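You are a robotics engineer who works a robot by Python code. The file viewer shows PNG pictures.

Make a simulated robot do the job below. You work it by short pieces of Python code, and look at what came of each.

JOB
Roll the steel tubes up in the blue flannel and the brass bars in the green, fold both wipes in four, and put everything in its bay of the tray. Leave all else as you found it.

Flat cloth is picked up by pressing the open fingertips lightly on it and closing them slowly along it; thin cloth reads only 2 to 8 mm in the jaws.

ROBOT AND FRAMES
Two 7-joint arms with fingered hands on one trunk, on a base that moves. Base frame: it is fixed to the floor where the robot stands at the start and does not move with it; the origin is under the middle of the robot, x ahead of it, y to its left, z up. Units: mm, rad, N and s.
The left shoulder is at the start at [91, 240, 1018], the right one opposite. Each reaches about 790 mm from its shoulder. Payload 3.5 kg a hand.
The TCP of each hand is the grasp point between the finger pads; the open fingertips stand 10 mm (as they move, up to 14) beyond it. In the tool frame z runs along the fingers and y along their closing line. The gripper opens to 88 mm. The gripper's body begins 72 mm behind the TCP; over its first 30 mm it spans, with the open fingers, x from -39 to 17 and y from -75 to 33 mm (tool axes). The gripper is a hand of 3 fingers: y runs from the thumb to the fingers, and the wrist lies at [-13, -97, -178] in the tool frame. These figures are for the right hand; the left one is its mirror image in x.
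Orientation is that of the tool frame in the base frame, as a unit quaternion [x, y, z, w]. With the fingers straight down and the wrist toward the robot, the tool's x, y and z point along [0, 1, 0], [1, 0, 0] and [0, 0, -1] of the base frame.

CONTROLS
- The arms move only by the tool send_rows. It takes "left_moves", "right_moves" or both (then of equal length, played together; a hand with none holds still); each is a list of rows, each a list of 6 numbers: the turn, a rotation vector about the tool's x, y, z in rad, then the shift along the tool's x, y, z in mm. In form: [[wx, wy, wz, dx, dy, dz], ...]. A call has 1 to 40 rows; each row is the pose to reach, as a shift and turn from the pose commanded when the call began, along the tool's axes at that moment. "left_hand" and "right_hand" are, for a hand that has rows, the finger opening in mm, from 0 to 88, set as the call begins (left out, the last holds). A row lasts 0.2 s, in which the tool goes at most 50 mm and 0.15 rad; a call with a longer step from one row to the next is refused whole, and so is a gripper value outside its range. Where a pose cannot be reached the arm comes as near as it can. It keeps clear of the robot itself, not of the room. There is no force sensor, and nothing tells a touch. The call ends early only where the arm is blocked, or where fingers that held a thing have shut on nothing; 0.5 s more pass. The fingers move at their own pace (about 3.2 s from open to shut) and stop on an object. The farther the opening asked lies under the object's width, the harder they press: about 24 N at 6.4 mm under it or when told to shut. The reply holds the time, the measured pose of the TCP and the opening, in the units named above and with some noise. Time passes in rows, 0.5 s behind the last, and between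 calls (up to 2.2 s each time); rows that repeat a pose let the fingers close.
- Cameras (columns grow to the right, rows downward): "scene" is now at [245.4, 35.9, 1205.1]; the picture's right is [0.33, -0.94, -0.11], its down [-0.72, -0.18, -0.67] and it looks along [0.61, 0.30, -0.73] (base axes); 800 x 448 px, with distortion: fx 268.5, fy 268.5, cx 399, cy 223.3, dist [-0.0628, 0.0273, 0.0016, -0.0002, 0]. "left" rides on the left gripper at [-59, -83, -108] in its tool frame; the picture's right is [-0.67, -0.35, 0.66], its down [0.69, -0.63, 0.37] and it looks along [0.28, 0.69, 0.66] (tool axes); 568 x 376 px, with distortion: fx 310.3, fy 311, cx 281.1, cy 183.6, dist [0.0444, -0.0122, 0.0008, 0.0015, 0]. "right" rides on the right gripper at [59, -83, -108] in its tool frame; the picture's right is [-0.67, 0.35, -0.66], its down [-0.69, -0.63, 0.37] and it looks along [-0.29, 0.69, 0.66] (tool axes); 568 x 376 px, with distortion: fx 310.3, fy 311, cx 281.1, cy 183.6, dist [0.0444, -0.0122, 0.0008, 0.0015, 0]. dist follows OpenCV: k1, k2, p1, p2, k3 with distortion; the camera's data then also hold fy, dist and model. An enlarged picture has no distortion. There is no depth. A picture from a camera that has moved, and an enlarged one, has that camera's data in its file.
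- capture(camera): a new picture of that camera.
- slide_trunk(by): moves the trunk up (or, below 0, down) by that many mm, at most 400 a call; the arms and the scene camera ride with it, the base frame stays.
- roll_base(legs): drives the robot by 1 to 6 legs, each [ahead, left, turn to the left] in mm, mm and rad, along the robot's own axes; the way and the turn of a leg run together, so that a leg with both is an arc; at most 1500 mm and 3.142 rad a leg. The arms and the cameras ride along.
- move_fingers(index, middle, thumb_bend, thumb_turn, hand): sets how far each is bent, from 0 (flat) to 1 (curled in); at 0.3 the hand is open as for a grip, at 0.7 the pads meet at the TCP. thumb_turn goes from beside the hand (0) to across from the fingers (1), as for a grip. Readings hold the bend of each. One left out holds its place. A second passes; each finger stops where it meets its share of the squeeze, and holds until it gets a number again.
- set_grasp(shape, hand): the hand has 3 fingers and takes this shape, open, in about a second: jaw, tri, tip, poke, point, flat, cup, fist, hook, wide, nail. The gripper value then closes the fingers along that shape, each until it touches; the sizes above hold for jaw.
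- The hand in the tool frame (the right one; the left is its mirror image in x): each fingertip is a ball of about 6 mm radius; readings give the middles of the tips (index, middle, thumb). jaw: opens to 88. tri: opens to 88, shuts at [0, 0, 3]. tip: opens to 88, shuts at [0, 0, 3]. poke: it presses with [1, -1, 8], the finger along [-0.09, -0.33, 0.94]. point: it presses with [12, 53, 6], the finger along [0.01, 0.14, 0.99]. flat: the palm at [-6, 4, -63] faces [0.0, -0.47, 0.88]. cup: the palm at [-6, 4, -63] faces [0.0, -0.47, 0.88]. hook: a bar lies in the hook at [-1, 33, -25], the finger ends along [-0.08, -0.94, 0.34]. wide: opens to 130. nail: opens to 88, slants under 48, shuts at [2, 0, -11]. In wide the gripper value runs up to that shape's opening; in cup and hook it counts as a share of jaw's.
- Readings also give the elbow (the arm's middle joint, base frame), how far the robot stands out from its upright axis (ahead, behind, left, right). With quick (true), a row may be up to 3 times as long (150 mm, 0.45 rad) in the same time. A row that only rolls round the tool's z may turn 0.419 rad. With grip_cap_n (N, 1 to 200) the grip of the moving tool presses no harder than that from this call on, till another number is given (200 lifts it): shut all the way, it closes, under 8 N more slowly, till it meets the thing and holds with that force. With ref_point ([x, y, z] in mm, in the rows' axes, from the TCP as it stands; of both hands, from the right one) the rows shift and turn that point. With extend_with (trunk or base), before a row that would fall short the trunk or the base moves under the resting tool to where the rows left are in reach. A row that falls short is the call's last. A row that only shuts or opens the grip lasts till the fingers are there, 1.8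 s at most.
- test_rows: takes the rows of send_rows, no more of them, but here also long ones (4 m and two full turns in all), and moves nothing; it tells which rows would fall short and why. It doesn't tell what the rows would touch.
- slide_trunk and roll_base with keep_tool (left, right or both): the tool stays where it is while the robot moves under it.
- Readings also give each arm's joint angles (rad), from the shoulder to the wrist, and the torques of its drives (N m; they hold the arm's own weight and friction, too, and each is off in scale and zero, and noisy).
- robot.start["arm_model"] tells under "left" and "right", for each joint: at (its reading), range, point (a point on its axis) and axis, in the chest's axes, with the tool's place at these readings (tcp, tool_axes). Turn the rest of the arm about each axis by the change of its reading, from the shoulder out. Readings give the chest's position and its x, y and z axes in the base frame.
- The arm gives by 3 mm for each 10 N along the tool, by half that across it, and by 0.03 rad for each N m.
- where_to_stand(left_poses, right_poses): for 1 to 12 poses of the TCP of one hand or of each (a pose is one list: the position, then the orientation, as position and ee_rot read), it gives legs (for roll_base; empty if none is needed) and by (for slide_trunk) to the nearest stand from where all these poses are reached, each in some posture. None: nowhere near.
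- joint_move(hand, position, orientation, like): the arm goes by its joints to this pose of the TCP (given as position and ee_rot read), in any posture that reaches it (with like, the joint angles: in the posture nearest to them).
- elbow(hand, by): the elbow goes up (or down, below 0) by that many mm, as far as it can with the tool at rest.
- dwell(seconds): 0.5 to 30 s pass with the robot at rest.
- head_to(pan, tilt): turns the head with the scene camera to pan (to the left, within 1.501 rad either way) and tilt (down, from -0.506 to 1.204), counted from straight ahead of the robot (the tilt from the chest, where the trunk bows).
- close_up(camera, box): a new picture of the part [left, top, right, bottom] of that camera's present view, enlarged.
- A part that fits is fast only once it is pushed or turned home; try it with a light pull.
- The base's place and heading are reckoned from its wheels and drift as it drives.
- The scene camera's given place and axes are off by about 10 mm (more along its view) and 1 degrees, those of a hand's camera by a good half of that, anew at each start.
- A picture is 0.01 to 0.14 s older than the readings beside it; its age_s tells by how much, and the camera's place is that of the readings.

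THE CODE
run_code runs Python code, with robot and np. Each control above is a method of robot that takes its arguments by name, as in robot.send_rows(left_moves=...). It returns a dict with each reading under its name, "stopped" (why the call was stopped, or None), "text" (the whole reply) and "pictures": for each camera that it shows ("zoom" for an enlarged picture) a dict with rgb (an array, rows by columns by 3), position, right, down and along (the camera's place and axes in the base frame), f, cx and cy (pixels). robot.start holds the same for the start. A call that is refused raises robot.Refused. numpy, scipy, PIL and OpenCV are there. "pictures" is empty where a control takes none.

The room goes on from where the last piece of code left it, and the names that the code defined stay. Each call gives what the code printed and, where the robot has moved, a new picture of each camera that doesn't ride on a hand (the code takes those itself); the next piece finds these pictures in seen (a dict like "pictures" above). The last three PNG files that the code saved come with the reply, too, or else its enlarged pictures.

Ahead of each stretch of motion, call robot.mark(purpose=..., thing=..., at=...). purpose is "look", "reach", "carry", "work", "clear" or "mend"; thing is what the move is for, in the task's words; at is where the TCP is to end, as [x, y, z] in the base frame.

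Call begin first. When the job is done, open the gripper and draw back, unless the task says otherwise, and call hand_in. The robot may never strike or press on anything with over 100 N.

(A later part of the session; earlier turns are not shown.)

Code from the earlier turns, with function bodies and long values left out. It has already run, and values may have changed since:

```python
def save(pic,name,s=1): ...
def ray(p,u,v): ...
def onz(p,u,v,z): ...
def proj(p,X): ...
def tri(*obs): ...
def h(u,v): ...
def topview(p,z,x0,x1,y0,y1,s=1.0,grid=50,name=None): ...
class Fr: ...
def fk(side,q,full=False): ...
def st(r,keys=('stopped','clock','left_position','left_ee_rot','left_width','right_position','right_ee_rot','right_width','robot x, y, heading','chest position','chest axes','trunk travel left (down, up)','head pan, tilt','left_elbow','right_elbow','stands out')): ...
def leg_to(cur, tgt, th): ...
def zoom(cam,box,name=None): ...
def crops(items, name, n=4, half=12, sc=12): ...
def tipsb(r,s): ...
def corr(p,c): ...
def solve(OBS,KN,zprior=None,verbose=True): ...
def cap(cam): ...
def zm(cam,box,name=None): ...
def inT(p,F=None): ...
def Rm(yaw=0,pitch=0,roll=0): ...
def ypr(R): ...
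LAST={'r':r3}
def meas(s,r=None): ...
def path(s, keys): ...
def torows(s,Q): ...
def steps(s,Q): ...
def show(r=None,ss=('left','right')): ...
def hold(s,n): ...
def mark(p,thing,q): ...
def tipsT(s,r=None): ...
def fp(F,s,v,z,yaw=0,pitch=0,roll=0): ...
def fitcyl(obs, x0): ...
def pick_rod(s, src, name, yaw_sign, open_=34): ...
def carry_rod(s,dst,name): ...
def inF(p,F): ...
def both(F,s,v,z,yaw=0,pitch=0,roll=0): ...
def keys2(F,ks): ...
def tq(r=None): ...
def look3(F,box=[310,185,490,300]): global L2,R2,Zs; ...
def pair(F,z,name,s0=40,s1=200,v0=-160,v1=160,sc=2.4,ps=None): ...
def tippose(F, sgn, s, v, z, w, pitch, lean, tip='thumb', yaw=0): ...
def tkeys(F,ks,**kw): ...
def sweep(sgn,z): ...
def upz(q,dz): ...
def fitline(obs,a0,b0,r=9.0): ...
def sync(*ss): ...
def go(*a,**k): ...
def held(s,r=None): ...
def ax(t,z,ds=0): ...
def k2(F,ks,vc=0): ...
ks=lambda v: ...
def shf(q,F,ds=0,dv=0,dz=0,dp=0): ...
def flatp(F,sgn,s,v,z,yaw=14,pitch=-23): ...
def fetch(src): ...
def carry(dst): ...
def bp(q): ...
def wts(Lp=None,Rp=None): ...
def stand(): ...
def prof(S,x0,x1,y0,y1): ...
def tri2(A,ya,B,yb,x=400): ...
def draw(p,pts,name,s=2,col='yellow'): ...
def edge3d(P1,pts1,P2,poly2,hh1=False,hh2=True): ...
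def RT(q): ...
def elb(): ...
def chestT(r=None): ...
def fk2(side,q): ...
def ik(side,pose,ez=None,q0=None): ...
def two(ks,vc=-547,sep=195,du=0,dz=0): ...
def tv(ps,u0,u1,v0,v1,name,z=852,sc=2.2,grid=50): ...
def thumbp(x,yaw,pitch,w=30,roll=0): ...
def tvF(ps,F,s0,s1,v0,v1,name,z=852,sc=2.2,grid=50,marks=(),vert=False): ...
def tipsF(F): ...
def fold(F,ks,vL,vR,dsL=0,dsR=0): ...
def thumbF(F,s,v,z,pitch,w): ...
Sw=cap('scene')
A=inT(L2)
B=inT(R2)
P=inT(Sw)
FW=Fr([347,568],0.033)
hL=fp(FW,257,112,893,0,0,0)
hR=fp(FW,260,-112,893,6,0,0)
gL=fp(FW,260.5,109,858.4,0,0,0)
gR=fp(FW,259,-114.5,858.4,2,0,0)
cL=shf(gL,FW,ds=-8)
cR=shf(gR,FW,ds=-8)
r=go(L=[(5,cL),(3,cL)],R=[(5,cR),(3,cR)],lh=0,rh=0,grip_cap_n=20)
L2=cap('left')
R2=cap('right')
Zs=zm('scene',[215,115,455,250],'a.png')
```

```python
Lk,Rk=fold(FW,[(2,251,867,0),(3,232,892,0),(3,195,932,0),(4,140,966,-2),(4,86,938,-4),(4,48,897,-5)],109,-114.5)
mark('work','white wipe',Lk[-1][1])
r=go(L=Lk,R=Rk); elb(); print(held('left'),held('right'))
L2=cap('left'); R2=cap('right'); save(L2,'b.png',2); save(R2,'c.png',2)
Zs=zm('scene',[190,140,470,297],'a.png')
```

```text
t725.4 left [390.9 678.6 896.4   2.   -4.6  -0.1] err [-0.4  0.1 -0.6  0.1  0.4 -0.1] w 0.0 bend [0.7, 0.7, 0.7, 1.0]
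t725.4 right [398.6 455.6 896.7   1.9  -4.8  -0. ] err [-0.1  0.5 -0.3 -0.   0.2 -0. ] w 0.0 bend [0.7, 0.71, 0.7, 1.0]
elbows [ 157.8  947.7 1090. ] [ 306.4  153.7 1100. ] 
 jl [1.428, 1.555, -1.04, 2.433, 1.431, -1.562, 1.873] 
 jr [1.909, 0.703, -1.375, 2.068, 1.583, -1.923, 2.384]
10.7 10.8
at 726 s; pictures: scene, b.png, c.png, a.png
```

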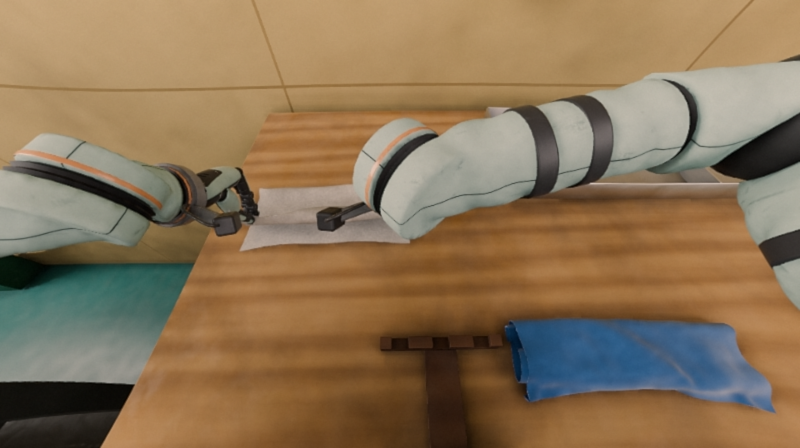

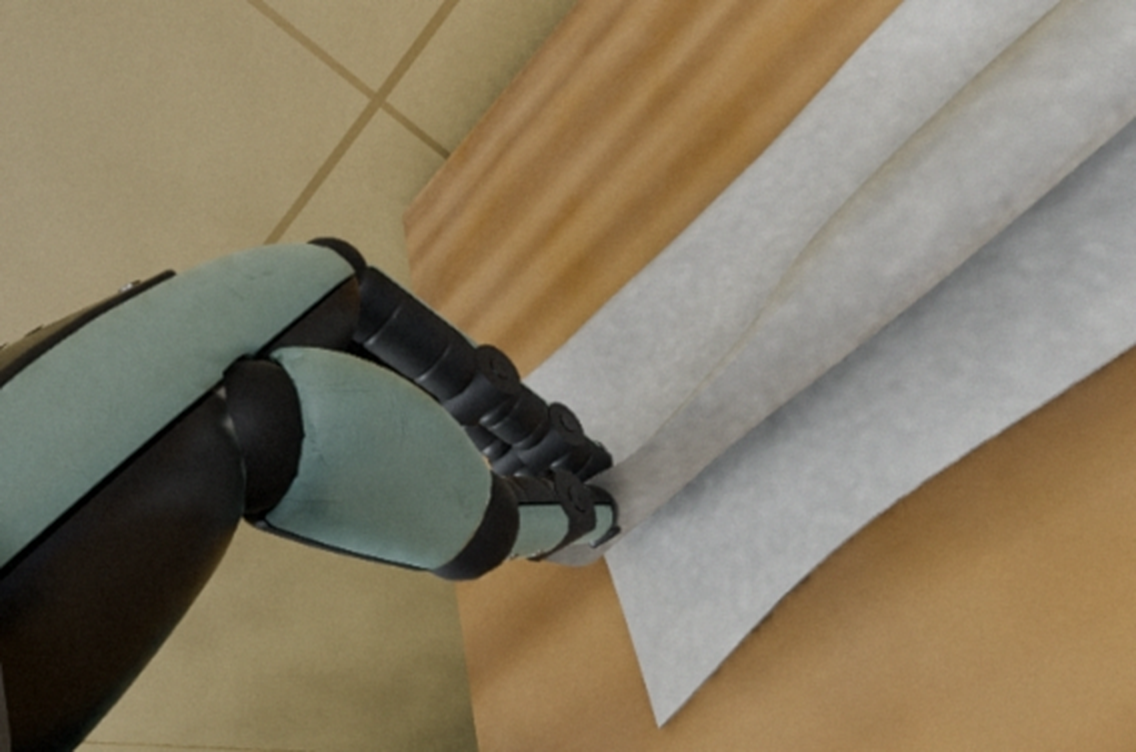

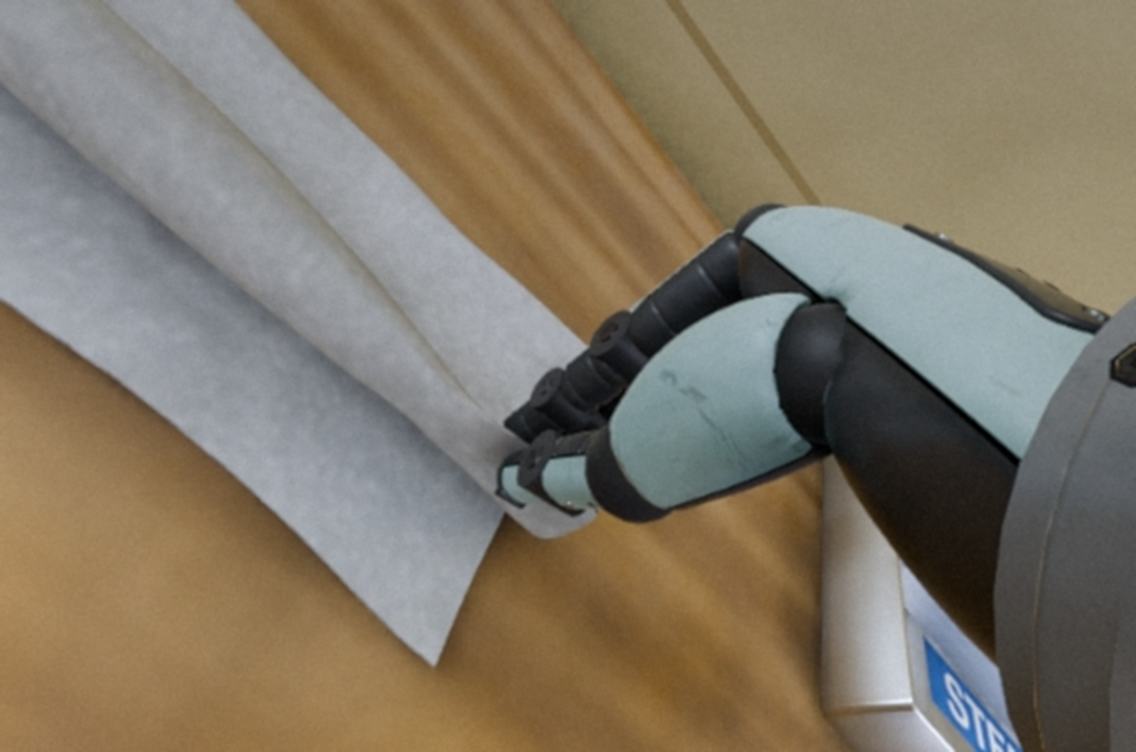

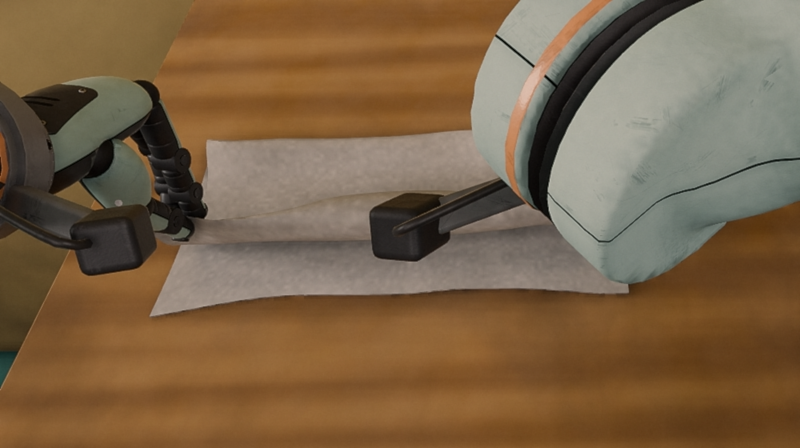

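```python
A=inF(L2,FW); B=inF(R2,FW); Z=inF(Zs,FW)
print('NL',onz(A,*h(660,727),852),onz(Z,149,317,852),'NR',onz(B,*h(436,667),852),onz(Z,629,293,852))
print('near mid',onz(Z,240,299,852),onz(Z,330,294,852),onz(Z,480,288,852))
print('crease',onz(Z,207,141,858),onz(Z,330,138,858),onz(Z,465,131,858),onz(B,*h(580,340),858),onz(B,*h(400,170),858))
for p_ in (0,4,8): print(p_,[float(x) for x in ik('left',fp(FW,5,109,869,0,p_,0),1060)[0]])
```

```text
NL [  9.4 136.6 852. ] [  7.9 136.5 852. ] NR [   8.7 -134.6  852. ] [   7.9 -134.3  852. ]
near mid [ 16.8  87.7 852. ] [ 17.2  36.7 852. ] [ 16.2 -49.1 852. ]
crease [135.8 133.3 858. ] [133.6  52.9 858. ] [134.4 -35.3 858. ] [ 143.6 -128.6  858. ] [134.9 -35.3 858. ]
0 [1.18, 1.52, -0.85, 2.52, 1.48, -1.68, 1.93]
4 [1.21, 1.51, -0.84, 2.48, 1.58, -1.69, 1.89]
8 [1.23, 1.49, -0.85, 2.43, 1.68, -1.71, 1.86]
at 726 s; pictures: none, as the robot has not moved
```

```python
r=go(L=[(5,fp(FW,25,112.5,871,0,-1,0))],R=[(5,fp(FW,25,-111,871,0,-4,0))])
Lk=[(3,fp(FW,21,112.5,870,0,1,0)),(4,fp(FW,5,113,870,0,6,0)),(4,fp(FW,8,114,915,0,6,0))]
Rk=[(3,fp(FW,21,-111,870,0,0,0)),(4,fp(FW,5,-112,870,0,5,0)),(4,fp(FW,8,-114,915,0,5,0))]
mark('clear','white wipe',Lk[-1][1])
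r=go(L=Lk,R=Rk,lh=28,rh=28); elb()
L2=cap('left'); R2=cap('right'); save(L2,'b.png',2); save(R2,'c.png',2)
Zs=zm('scene',[190,140,470,297],'a.png')
```

```text
t727.0 left [368.5 681.8 870.7   1.9  -1.2  -0.1] err [ 0.3  0.6 -0.3  0.  -0.2 -0.1] w 0.0 bend [0.7, 0.7, 0.7, 1.0]
t727.0 right [375.3 458.  870.9   1.9  -4.2   0. ] err [-0.3  0.2 -0.1 -0.  -0.2  0. ] w 0.0 bend [0.7, 0.71, 0.7, 1.0]
t729.6 left [351.1 682.5 914.8   1.9   6.   -0.3] err [-0.2  0.3 -0.2  0.1 -0.  -0.3] w 28.1 bend [0.57, 0.58, 0.58, 1.0]
t729.6 right [358.2 454.4 914.8   1.9   5.    0.1] err [-0.6  0.1 -0.2 -0.  -0.   0.1] w 29.6 bend [0.57, 0.57, 0.56, 1.0]
elbows [ 144.1  951.1 1111. ] [ 301.7  152.2 1123. ] 
 jl [1.522, 1.618, -1.014, 2.44, 1.784, -1.63, 1.812] 
 jr [1.976, 0.726, -1.328, 2.089, 1.843, -1.925, 2.382]
at 730 s; pictures: scene, b.png, c.png, a.png
```

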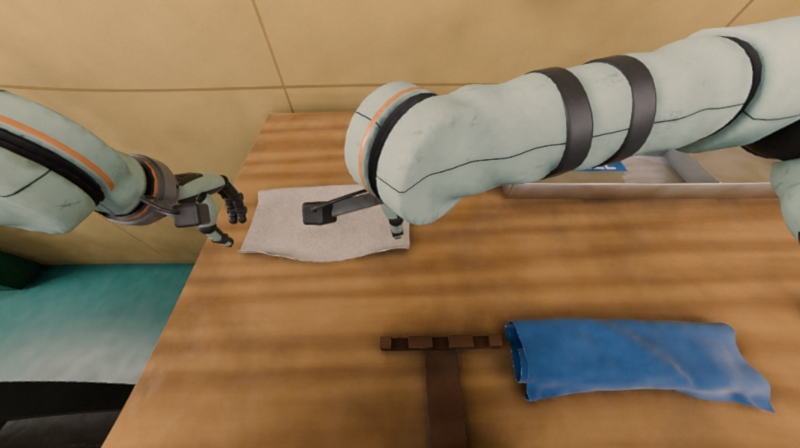

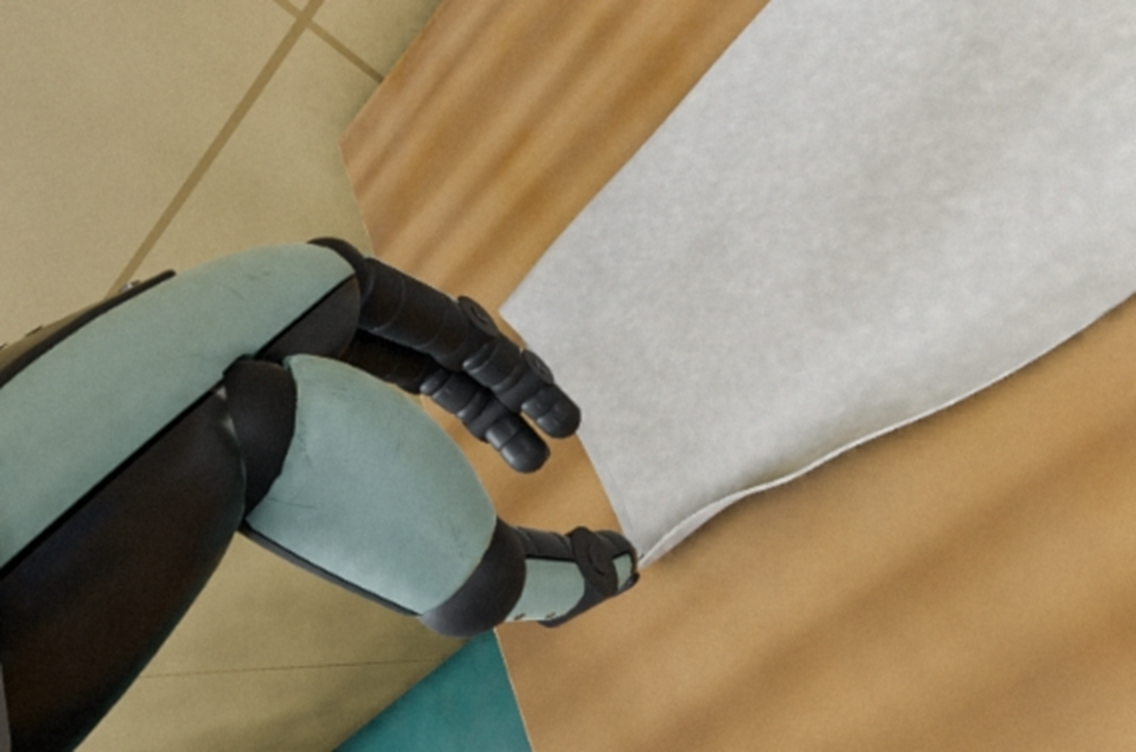

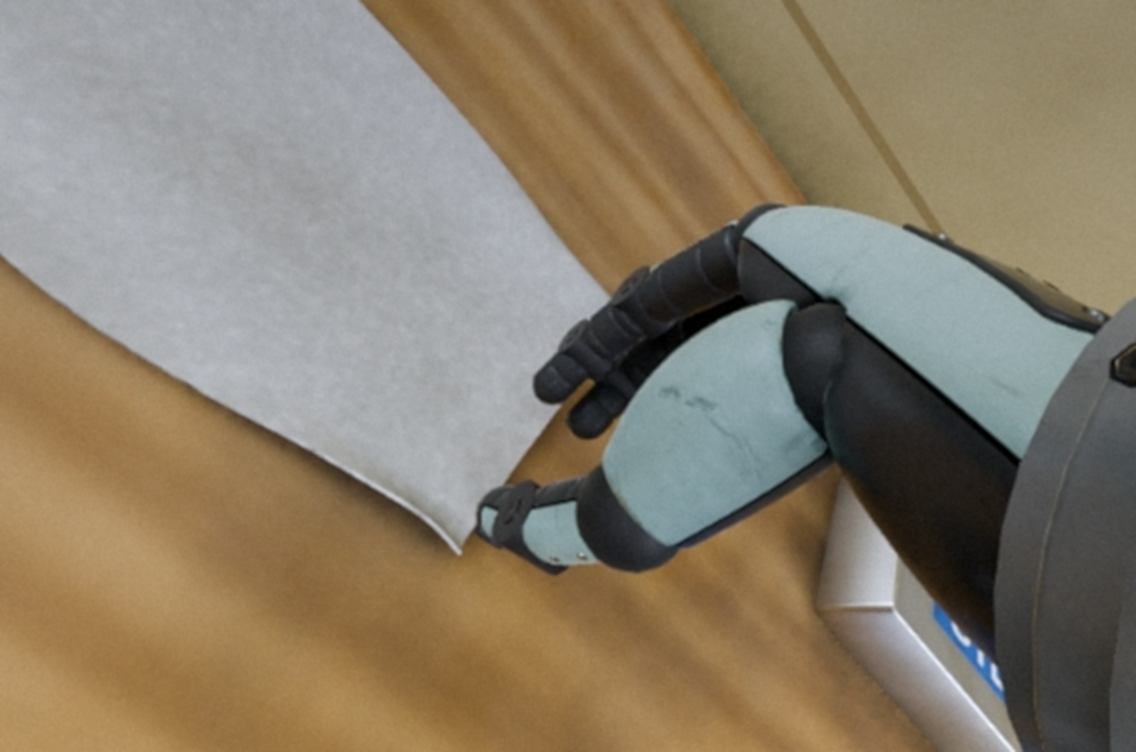

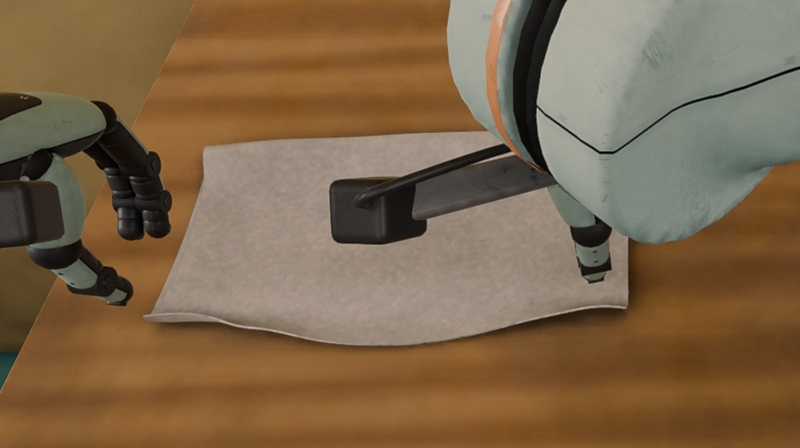

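```python
tvF([Zs,L2,R2],FW,-40,170,-160,160,'a.png',sc=2.2,grid=20,z=855,vert=True)
za=zm('left',[290,190,460,303]); save(za,'b.png',2)
zb=zm('right',[115,190,275,296]); save(zb,'c.png',2)
```

```text
at 730 s; pictures: a.png, b.png, c.png
```

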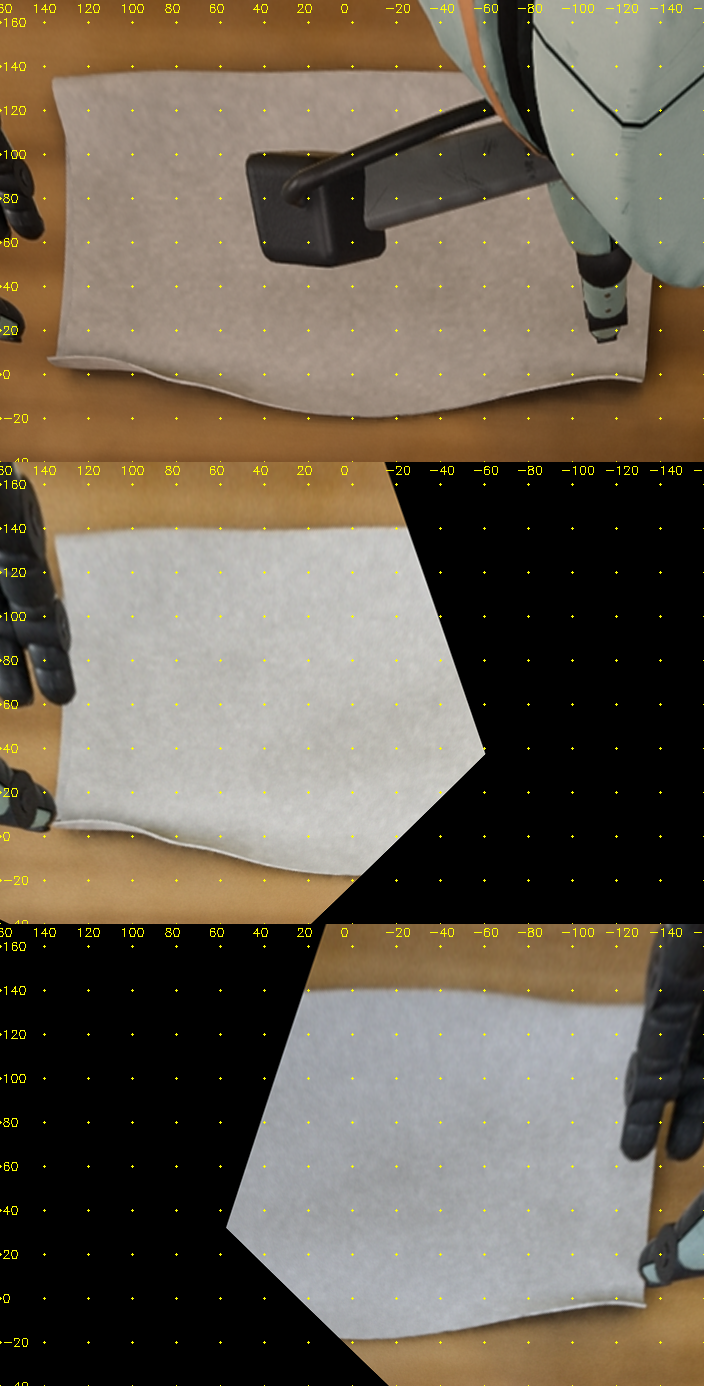

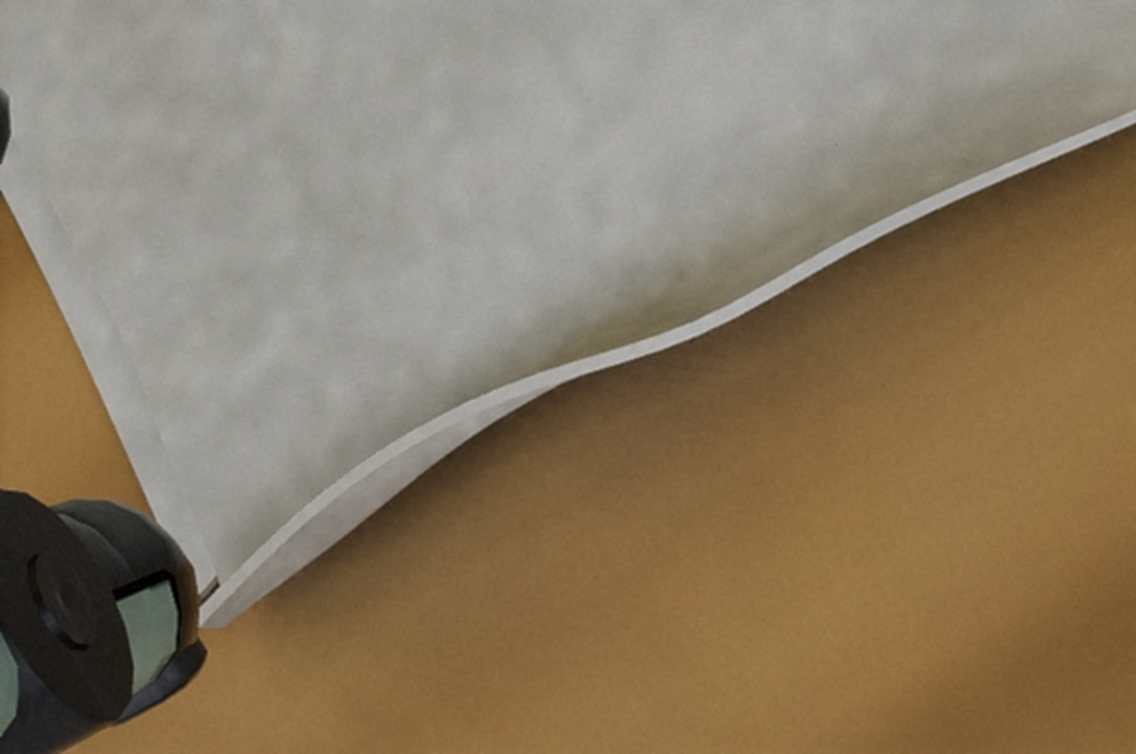

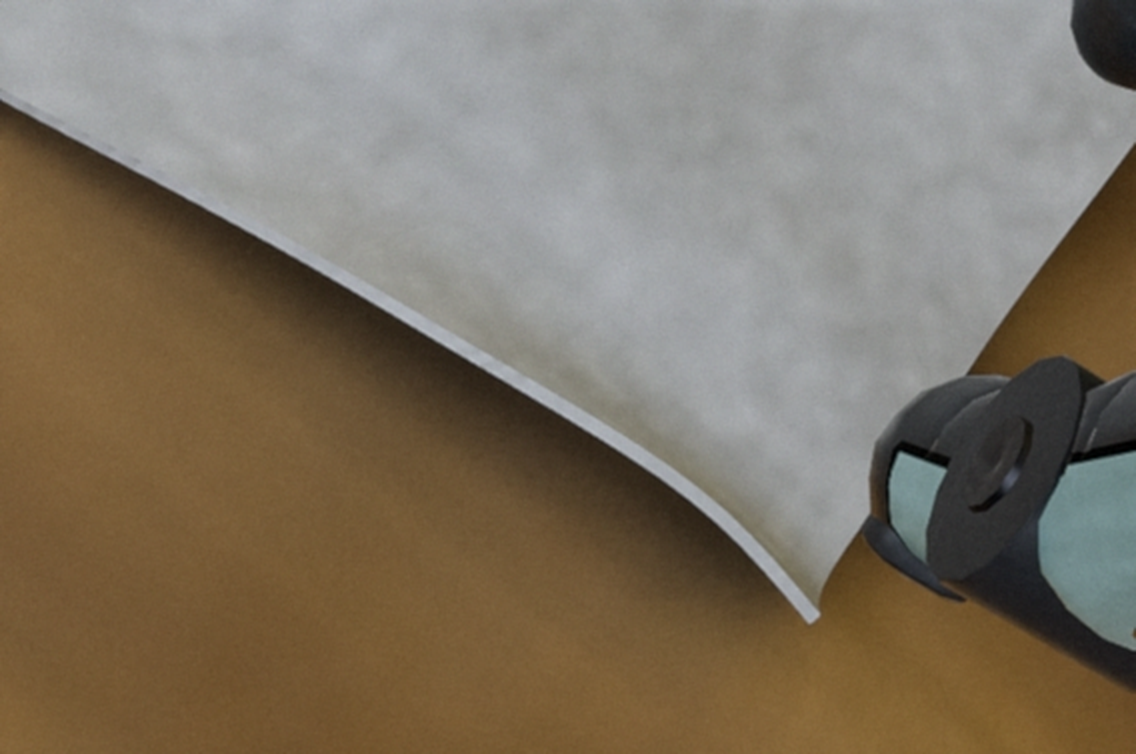

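```python
A=inF(L2,FW); B=inF(R2,FW); Z=inF(Zs,FW)
print('left'); e=edge3d(inF(za,FW),[(210,610),(290,525),(370,455),(470,405),(560,375)],Z,[(143,316),(165,313),(190,314),(215,318),(240,325),(270,330)],hh1=True,hh2=False)
print('right'); e=edge3d(inF(zb,FW),[(815,620),(740,535),(650,460),(520,382)],Z,[(628,307),(600,305),(570,310),(540,317),(500,327)],hh1=True,hh2=False)
```

```text
left
(104.75, 304.75) (array([  2. , 130.8, 863.6]), [0.0, 0.0])
(144.75, 262.25) (array([  4. , 120.6, 862. ]), [0.0, 0.0])
(184.75, 227.25) (array([  7.5, 113.4, 853.9]), [0.0, 0.0])
(234.75, 202.25) (array([  5.3, 102.9, 853.5]), [0.0, 0.0])
(279.75, 187.25) (array([ -1.3,  92.5, 862.5]), [0.0, 0.0])
right
(407.25, 309.75) (array([  -6. , -131.3,  860.8]), [0.0, 0.0])
(369.75, 267.25) (array([  -4.3, -121.5,  860.3]), [0.0, 0.0])
(324.75, 229.75) (array([  -4.2, -111.1,  859.8]), [0.0, 0.0])
(259.75, 190.75) (array([ -6.3, -98.1, 860.1]), [0.0, 0.0])
at 730 s; pictures: none, as the robot has not moved
```

```python
mark('mend','white wipe',fp(FW,3,112,861))
r=robot.roll_base(legs=[[-45,0,0]]); LAST['r']=r; print(r['stopped']); sync(); print(stand())
gL=fp(FW,2,113,860.5,0,-6,0); gR=fp(FW,-3,-113,860.5,0,-6,0)
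r=go(L=[(5,upz(gL,24))],R=[(5,upz(gR,24))],lh=21,rh=21); elb()
L2=cap('left'); R2=cap('right'); save(L2,'b.png',2); save(R2,'c.png',2); Zs=zm('scene',[190,130,470,287])
print(np.array(tipsF(FW)))
tvF([L2,R2,Zs],FW,-40,50,-160,160,'a.png',sc=3,grid=20,marks=tipsF(FW),vert=True,z=858)
```

```text
None
(array([-143.7,  452.4]), np.float64(-1.0641695506860023))
t732.5 left [345.  681.4 884.8   2.   -6.1  -0.2] err [-0.2  0.4  0.3  0.1 -0.1 -0.2] w 20.4 bend [0.6, 0.61, 0.61, 1.0]
t732.5 right [347.8 455.2 885.2   1.8  -6.1   0.1] err [ 0.1  0.3  0.7 -0.1 -0.1  0.1] w 20.4 bend [0.6, 0.6, 0.61, 1.0]
elbows [ 110.6  951.5 1084. ] [ 262.7  155.3 1094. ] 
 jl [1.372, 1.555, -1.042, 2.457, 1.342, -1.545, 1.899] 
 jr [1.892, 0.695, -1.403, 2.105, 1.538, -1.939, 2.44]
[[  17.7  107.8  881.8]
 [  18.   122.9  883.8]
 [ -15.3  113.7  880.8]
 [  13.7 -108.3  884.3]
 [  14.4 -122.3  882.6]
 [ -20.  -112.3  880.5]]
at 732 s; pictures: scene, b.png, c.png, a.png
```

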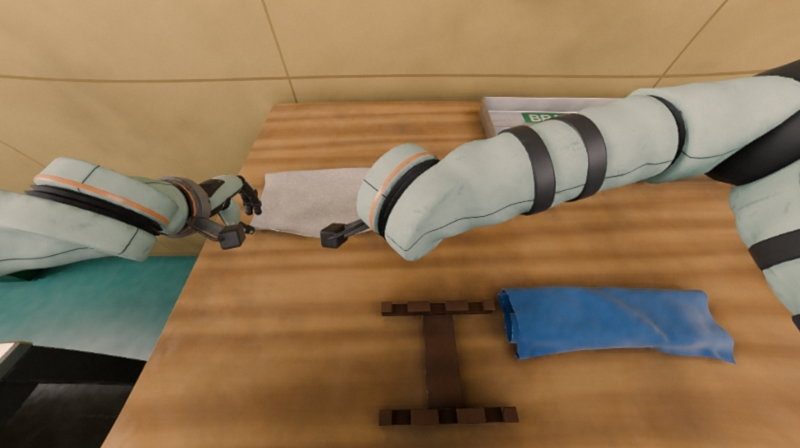

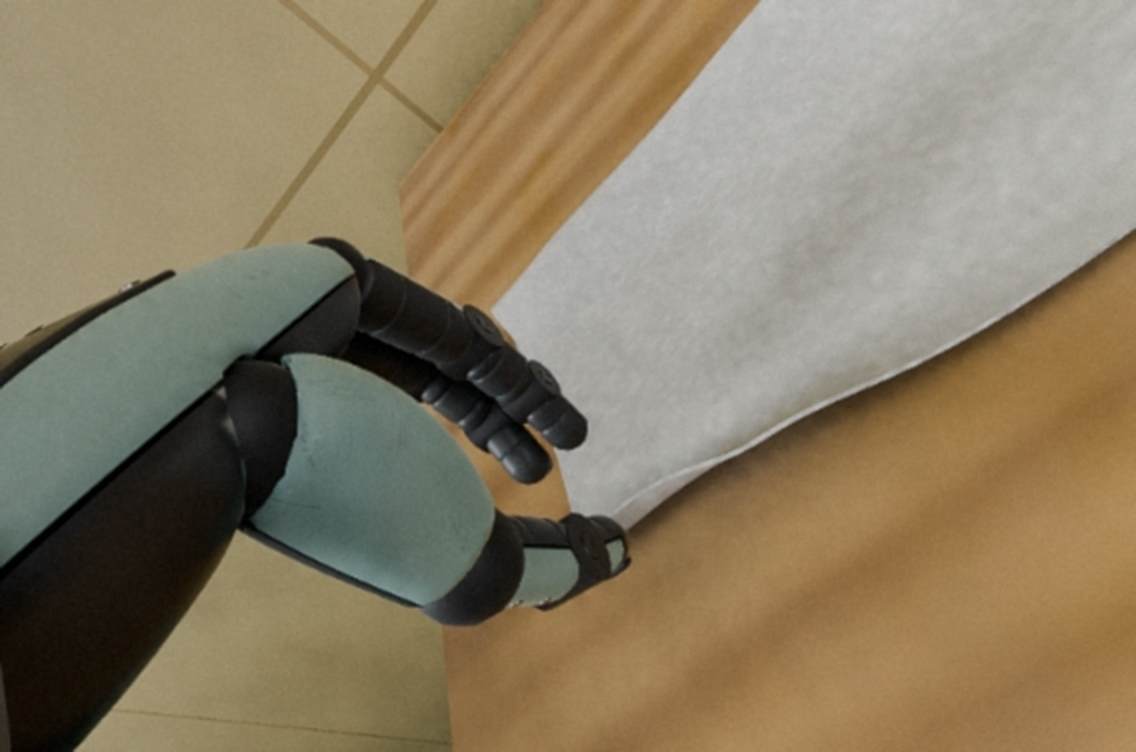

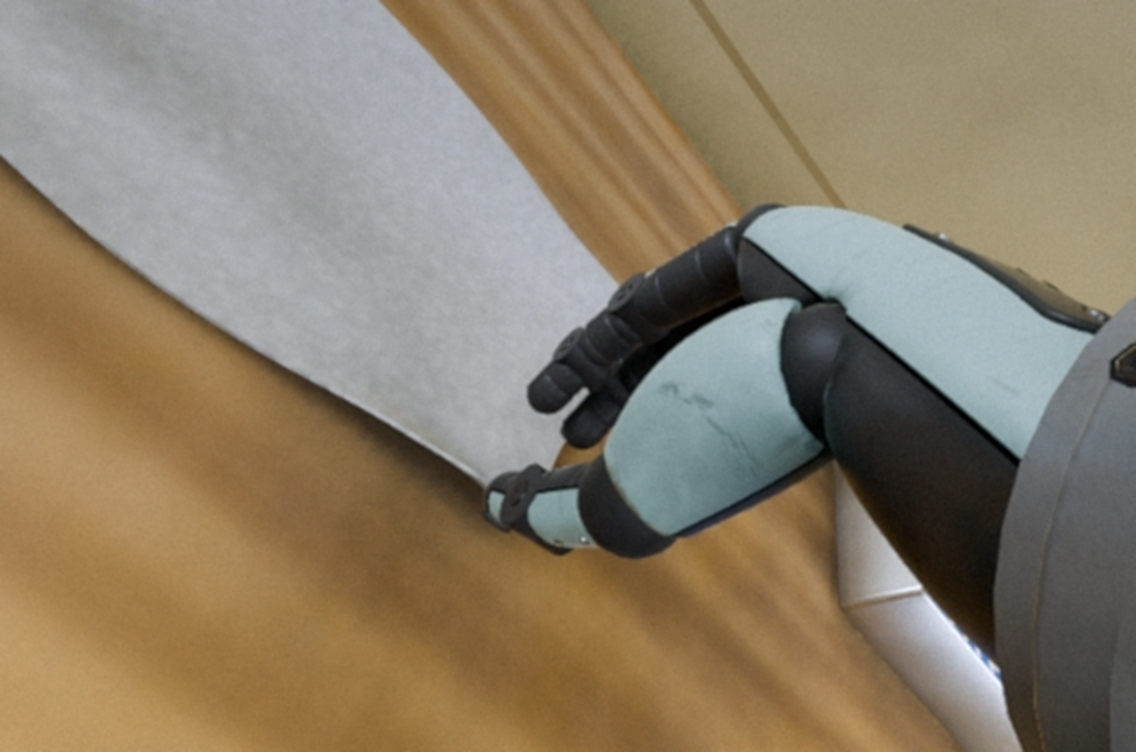

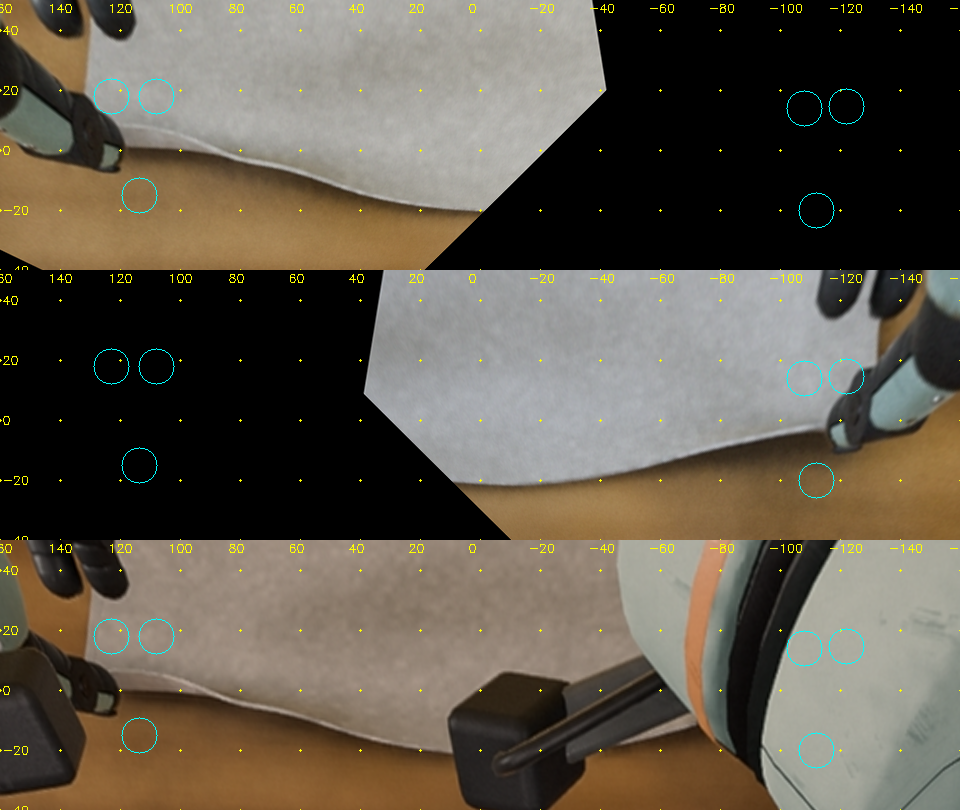

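```python
gL=fp(FW,2,112,860.6,0,-6,0); gR=fp(FW,-2,-113,860.4,0,-6,0)
r=go(L=[(4,gL)],R=[(4,gR)]); print(np.array(tipsF(FW)))
cL=shf(gL,FW,ds=9,dz=0.7); cR=shf(gR,FW,ds=9,dz=0.7)
r=go(L=[(4,cL),(3,cL)],R=[(4,cR),(3,cR)],lh=0,rh=0,grip_cap_n=20); print(held('left'),held('right'))
r=go(L=[(2,upz(cL,7)),(3,shf(cL,FW,ds=14,dz=26))],R=[(2,upz(cR,7)),(3,shf(cR,FW,ds=14,dz=26))]); print(held('left'),held('right'))
L2=cap('left'); R2=cap('right'); save(L2,'b.png',2); save(R2,'c.png',2); Zs=zm('scene',[190,130,470,287],'a.png')
```

```text
t733.6 left [344.7 680.  862.    2.   -6.1  -0.2] err [-0.6  0.   1.4  0.1 -0.1 -0.2] w 20.7 bend [0.6, 0.61, 0.6, 1.0]
t733.6 right [347.9 454.6 862.    2.   -6.1   0.1] err [-0.8 -0.4  1.6  0.1 -0.1  0.1] w 20.4 bend [0.6, 0.6, 0.61, 1.0]
[[  17.3  106.4  859. ]
 [  17.6  121.5  861. ]
 [ -15.7  112.3  858. ]
 [  13.7 -108.9  861.1]
 [  14.5 -122.9  859.4]
 [ -18.4 -113.4  858.2]]
t735.5 left [354.1 680.2 862.6   2.   -6.1  -0.1] err [-0.2 -0.1  1.3  0.1 -0.1 -0.1] w 0.0 bend [0.7, 0.72, 0.7, 1.0]
t735.5 right [357.3 455.6 862.4   2.   -6.1   0.1] err [-0.4  0.3  1.3  0.1 -0.1  0.1] w 0.0 bend [0.71, 0.72, 0.7, 1.0]
7.2 5.7
t737.2 left [368.4 680.9 887.5   2.   -6.1  -0.2] err [ 0.2  0.1  0.2  0.1 -0.1 -0.2] w 0.0 bend [0.71, 0.74, 0.7, 1.0]
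t737.2 right [371.7 455.9 887.6   1.8  -5.9   0.1] err [-0.   0.1  0.5 -0.1  0.1  0.1] w 0.0 bend [0.71, 0.72, 0.7, 1.0]
2.5 5.4
at 740 s; pictures: scene, b.png, c.png, a.png
```

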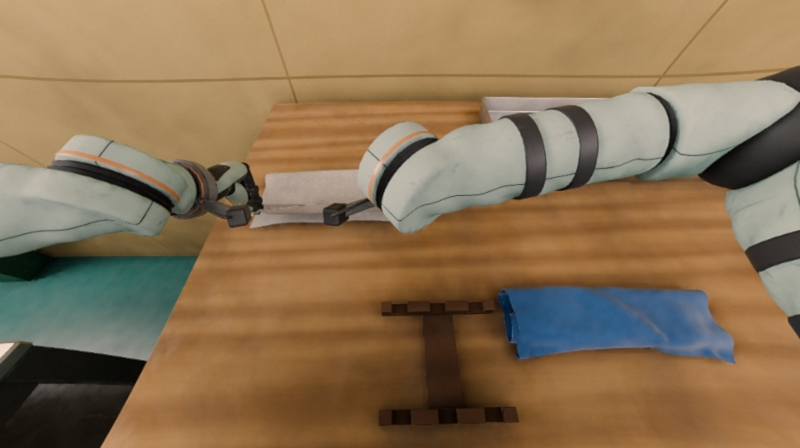

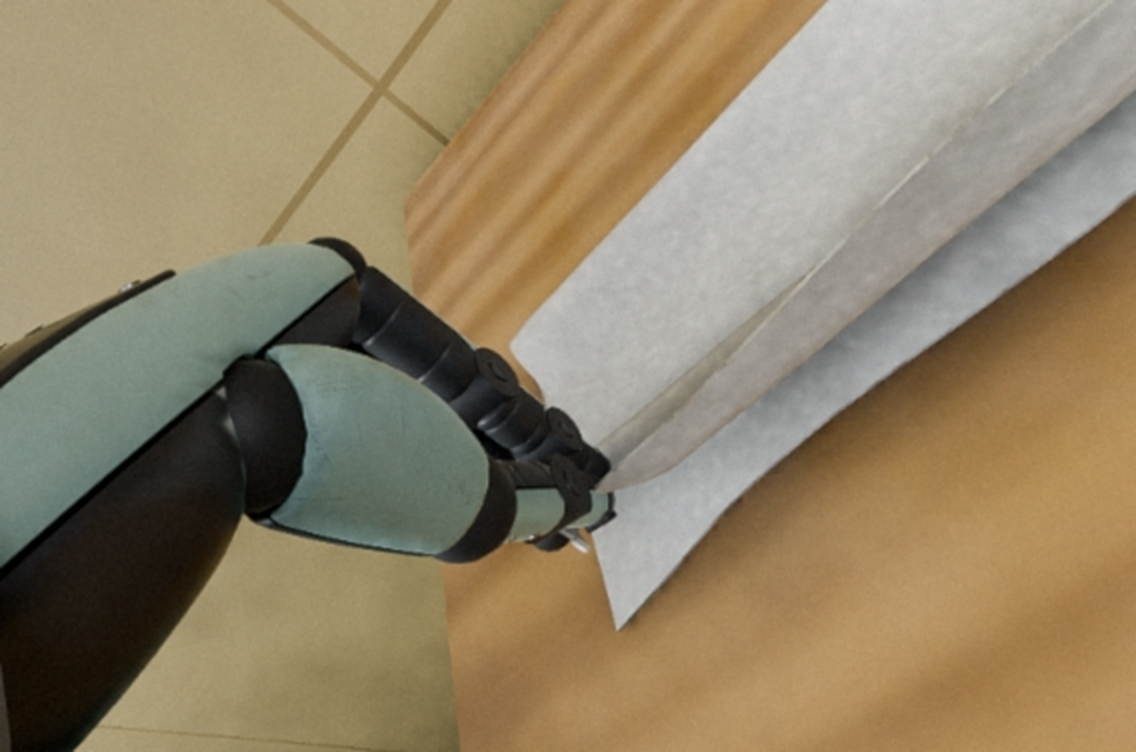

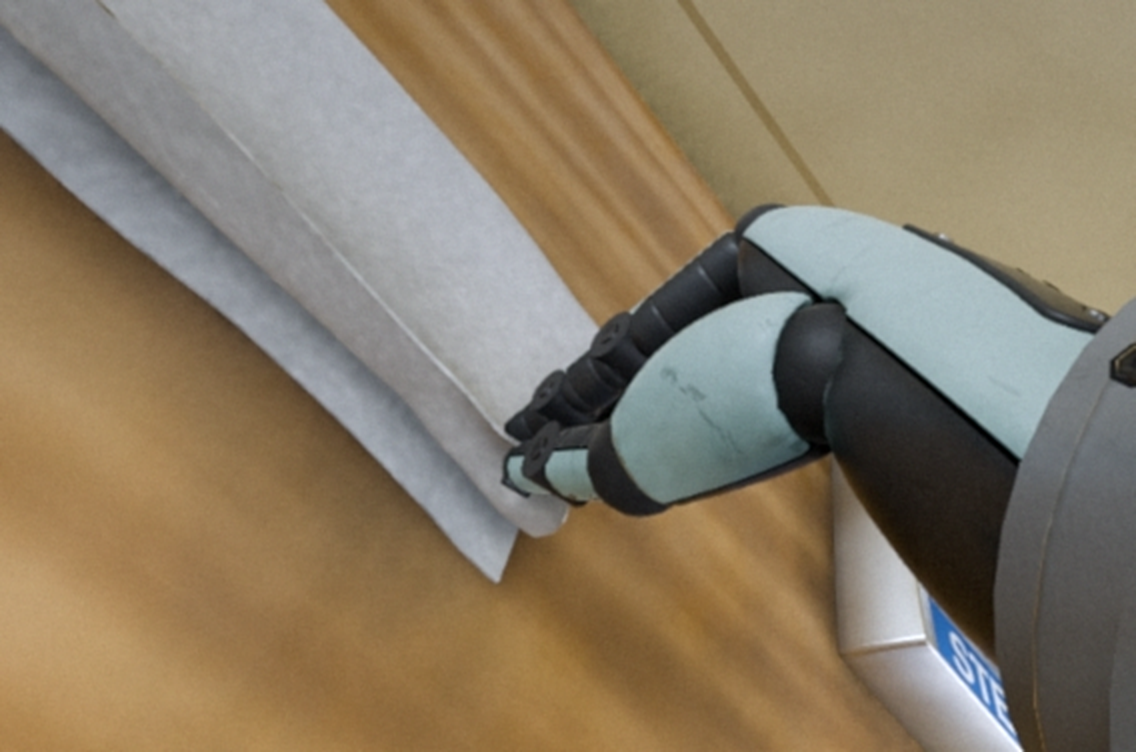

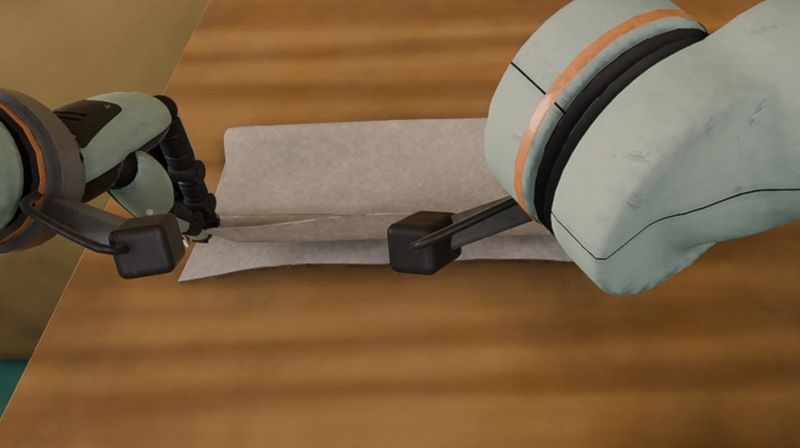

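```python
Lk,Rk=fold(FW,[(4,80,938,-6),(4,142,982,-6),(1,144,983,-6),(4,92,930,-6),(4,48,884,-6)],112,-113)
mark('mend','white wipe',Lk[-1][1])
r=go(L=Lk,R=Rk); print(held('left'),held('right'))
L2=cap('left'); R2=cap('right'); save(L2,'b.png',2); save(R2,'c.png',2); Zs=zm('scene',[190,130,470,287],'a.png')
```

```text
t744.9 left [391.  681.1 884.1   2.1  -6.1  -0.2] err [-0.3 -0.4  0.1  0.2 -0.1 -0.2] w 0.0 bend [0.71, 0.75, 0.7, 1.0]
t744.9 right [399.2 456.8 884.4   1.8  -6.1   0.1] err [ 0.5  0.1  0.4 -0.1 -0.1  0.1] w 0.0 bend [0.71, 0.72, 0.7, 1.0]
2.1 5.4
at 745 s; pictures: scene, b.png, c.png, a.png
```

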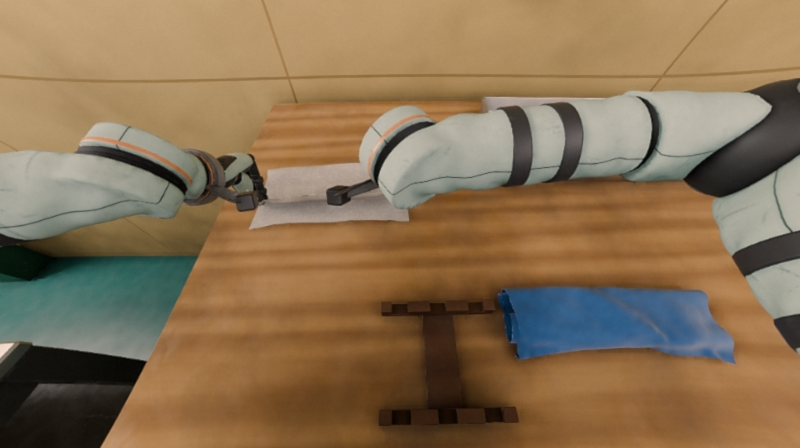

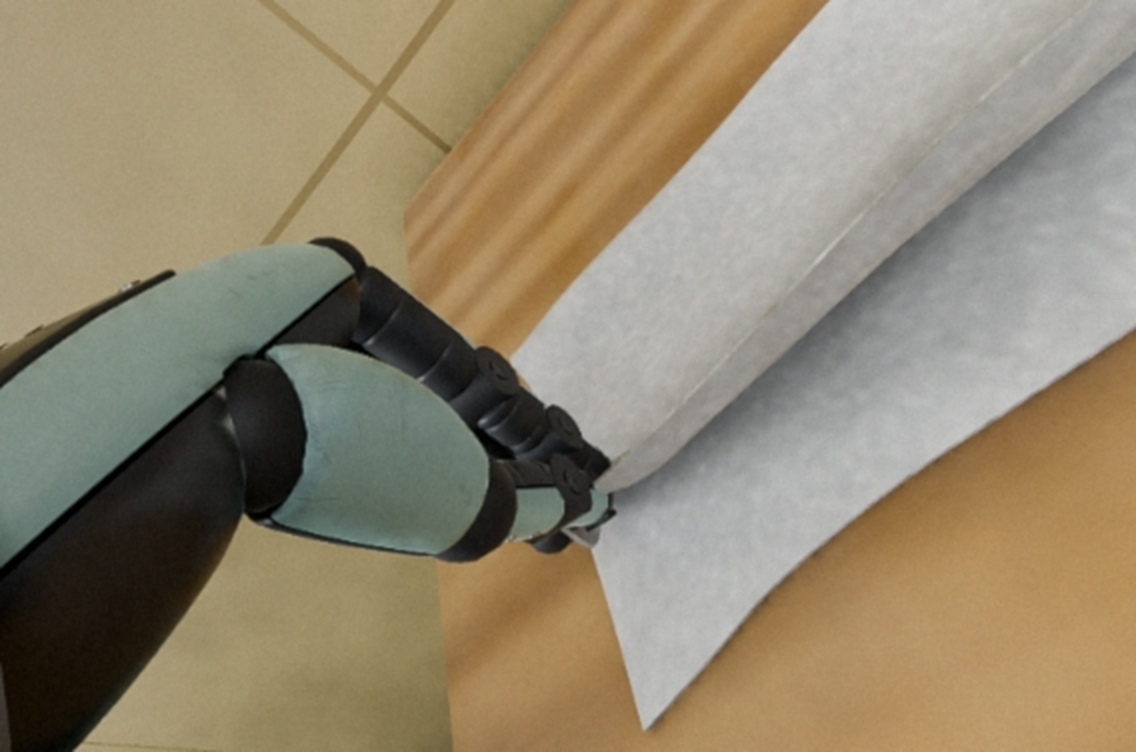

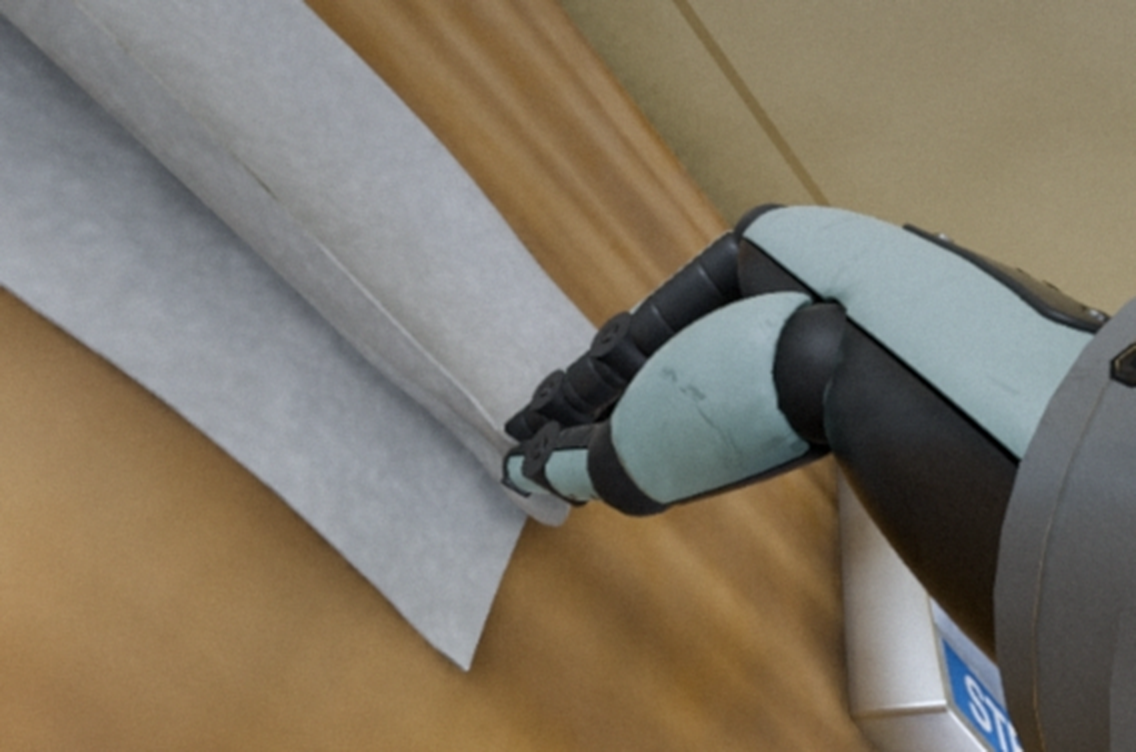

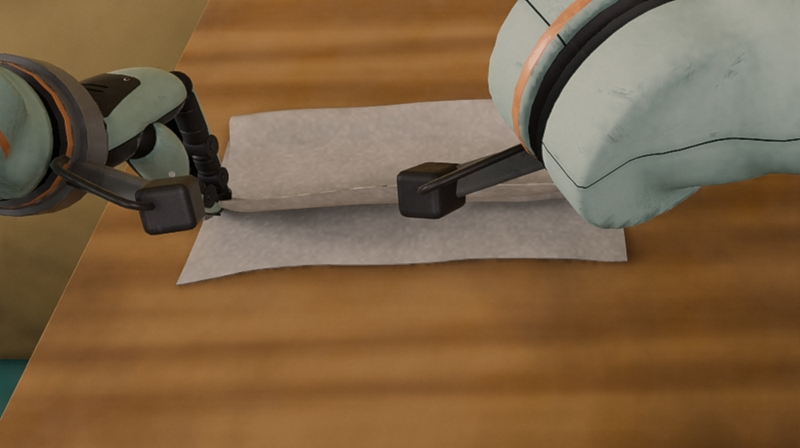

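```python
A=inF(L2,FW); B=inF(R2,FW); Z=inF(Zs,FW)
print('NL',onz(A,*h(648,730),852),onz(Z,177,285,852),'NR',onz(B,*h(468,670),852),onz(Z,627,262,852))
print('near mid',onz(Z,260,269,852),onz(Z,380,265,852),onz(Z,500,259,852))
print('crease',onz(Z,231,117,858),onz(Z,350,107,858),onz(Z,485,99,858),onz(B,*h(590,320),858),onz(B,*h(420,118),858))
```

```text
NL [  6.2 134.2 852. ] [  5.  134.2 852. ] NR [   8.3 -134.8  852. ] [   5.9 -134.5  852. ]
near mid [ 13.9  87.  852. ] [ 12.5  14.8 852. ] [ 12.7 -57.7 852. ]
crease [141.4 131.2 858. ] [146.3  49.8 858. ] [148.5 -44.6 858. ] [ 145.3 -122.7  858. ] [153.9 -25.7 858. ]
at 745 s; pictures: none, as the robot has not moved
```

```python
r=go(L=[(4,fp(FW,25,111.5,864,0,-5,0))],R=[(4,fp(FW,29,-113,864,0,-5,0))])
Lk=[(3,fp(FW,21,111.5,866,0,0,0)),(5,fp(FW,0,112,868,0,9,0)),(2,fp(FW,-3,112,864.3,0,10,0)),(1,fp(FW,-3,112,864.3,0,10,0)),(4,fp(FW,5,114,915,0,8,0))]
Rk=[(3,fp(FW,25,-113,866,0,0,0)),(5,fp(FW,4,-113,868,0,9,0)),(2,fp(FW,1,-113,864.3,0,10,0)),(1,fp(FW,1,-113,864.3,0,10,0)),(4,fp(FW,5,-130,915,0,8,0))]
mark('clear','white wipe',Lk[-1][1])
r=go(L=Lk,R=Rk,lh=18,rh=18); elb()
L2=cap('left'); R2=cap('right'); save(L2,'b.png',2); save(R2,'c.png',2); Zs=zm('scene',[190,130,470,287])
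tvF([Zs],FW,-30,170,-160,160,'a.png',sc=3,grid=20,z=855)
```

```text
t746.5 left [368.2 680.1 864.2   2.3  -5.3   0. ] err [-0.1 -0.2  0.2  0.4 -0.3  0. ] w 0.0 bend [0.7, 0.75, 0.7, 1.0]
t746.5 right [379.8 455.9 864.1   1.9  -5.2   0.2] err [ 0.1 -0.2  0.1 -0.  -0.2  0.2] w 0.0 bend [0.71, 0.72, 0.7, 1.0]
t750.2 left [348.3 682.2 915.3   2.    7.5   0.2] err [ 0.   0.1  0.3  0.1 -0.5  0.2] w 19.2 bend [0.62, 0.62, 0.62, 1.0]
t750.2 right [356.5 438.3 915.6   2.    7.8   0.1] err [ 0.2  0.1  0.6  0.1 -0.2  0.1] w 19.6 bend [0.62, 0.62, 0.61, 1.0]
elbows [ 126.5  938.9 1101. ] [ 255.3  135.7 1112. ] 
 jl [1.55, 1.517, -1.044, 2.265, 1.803, -1.658, 1.724] 
 jr [1.927, 0.775, -1.302, 1.955, 1.831, -1.847, 2.155]
at 750 s; pictures: scene, b.png, c.png, a.png
```

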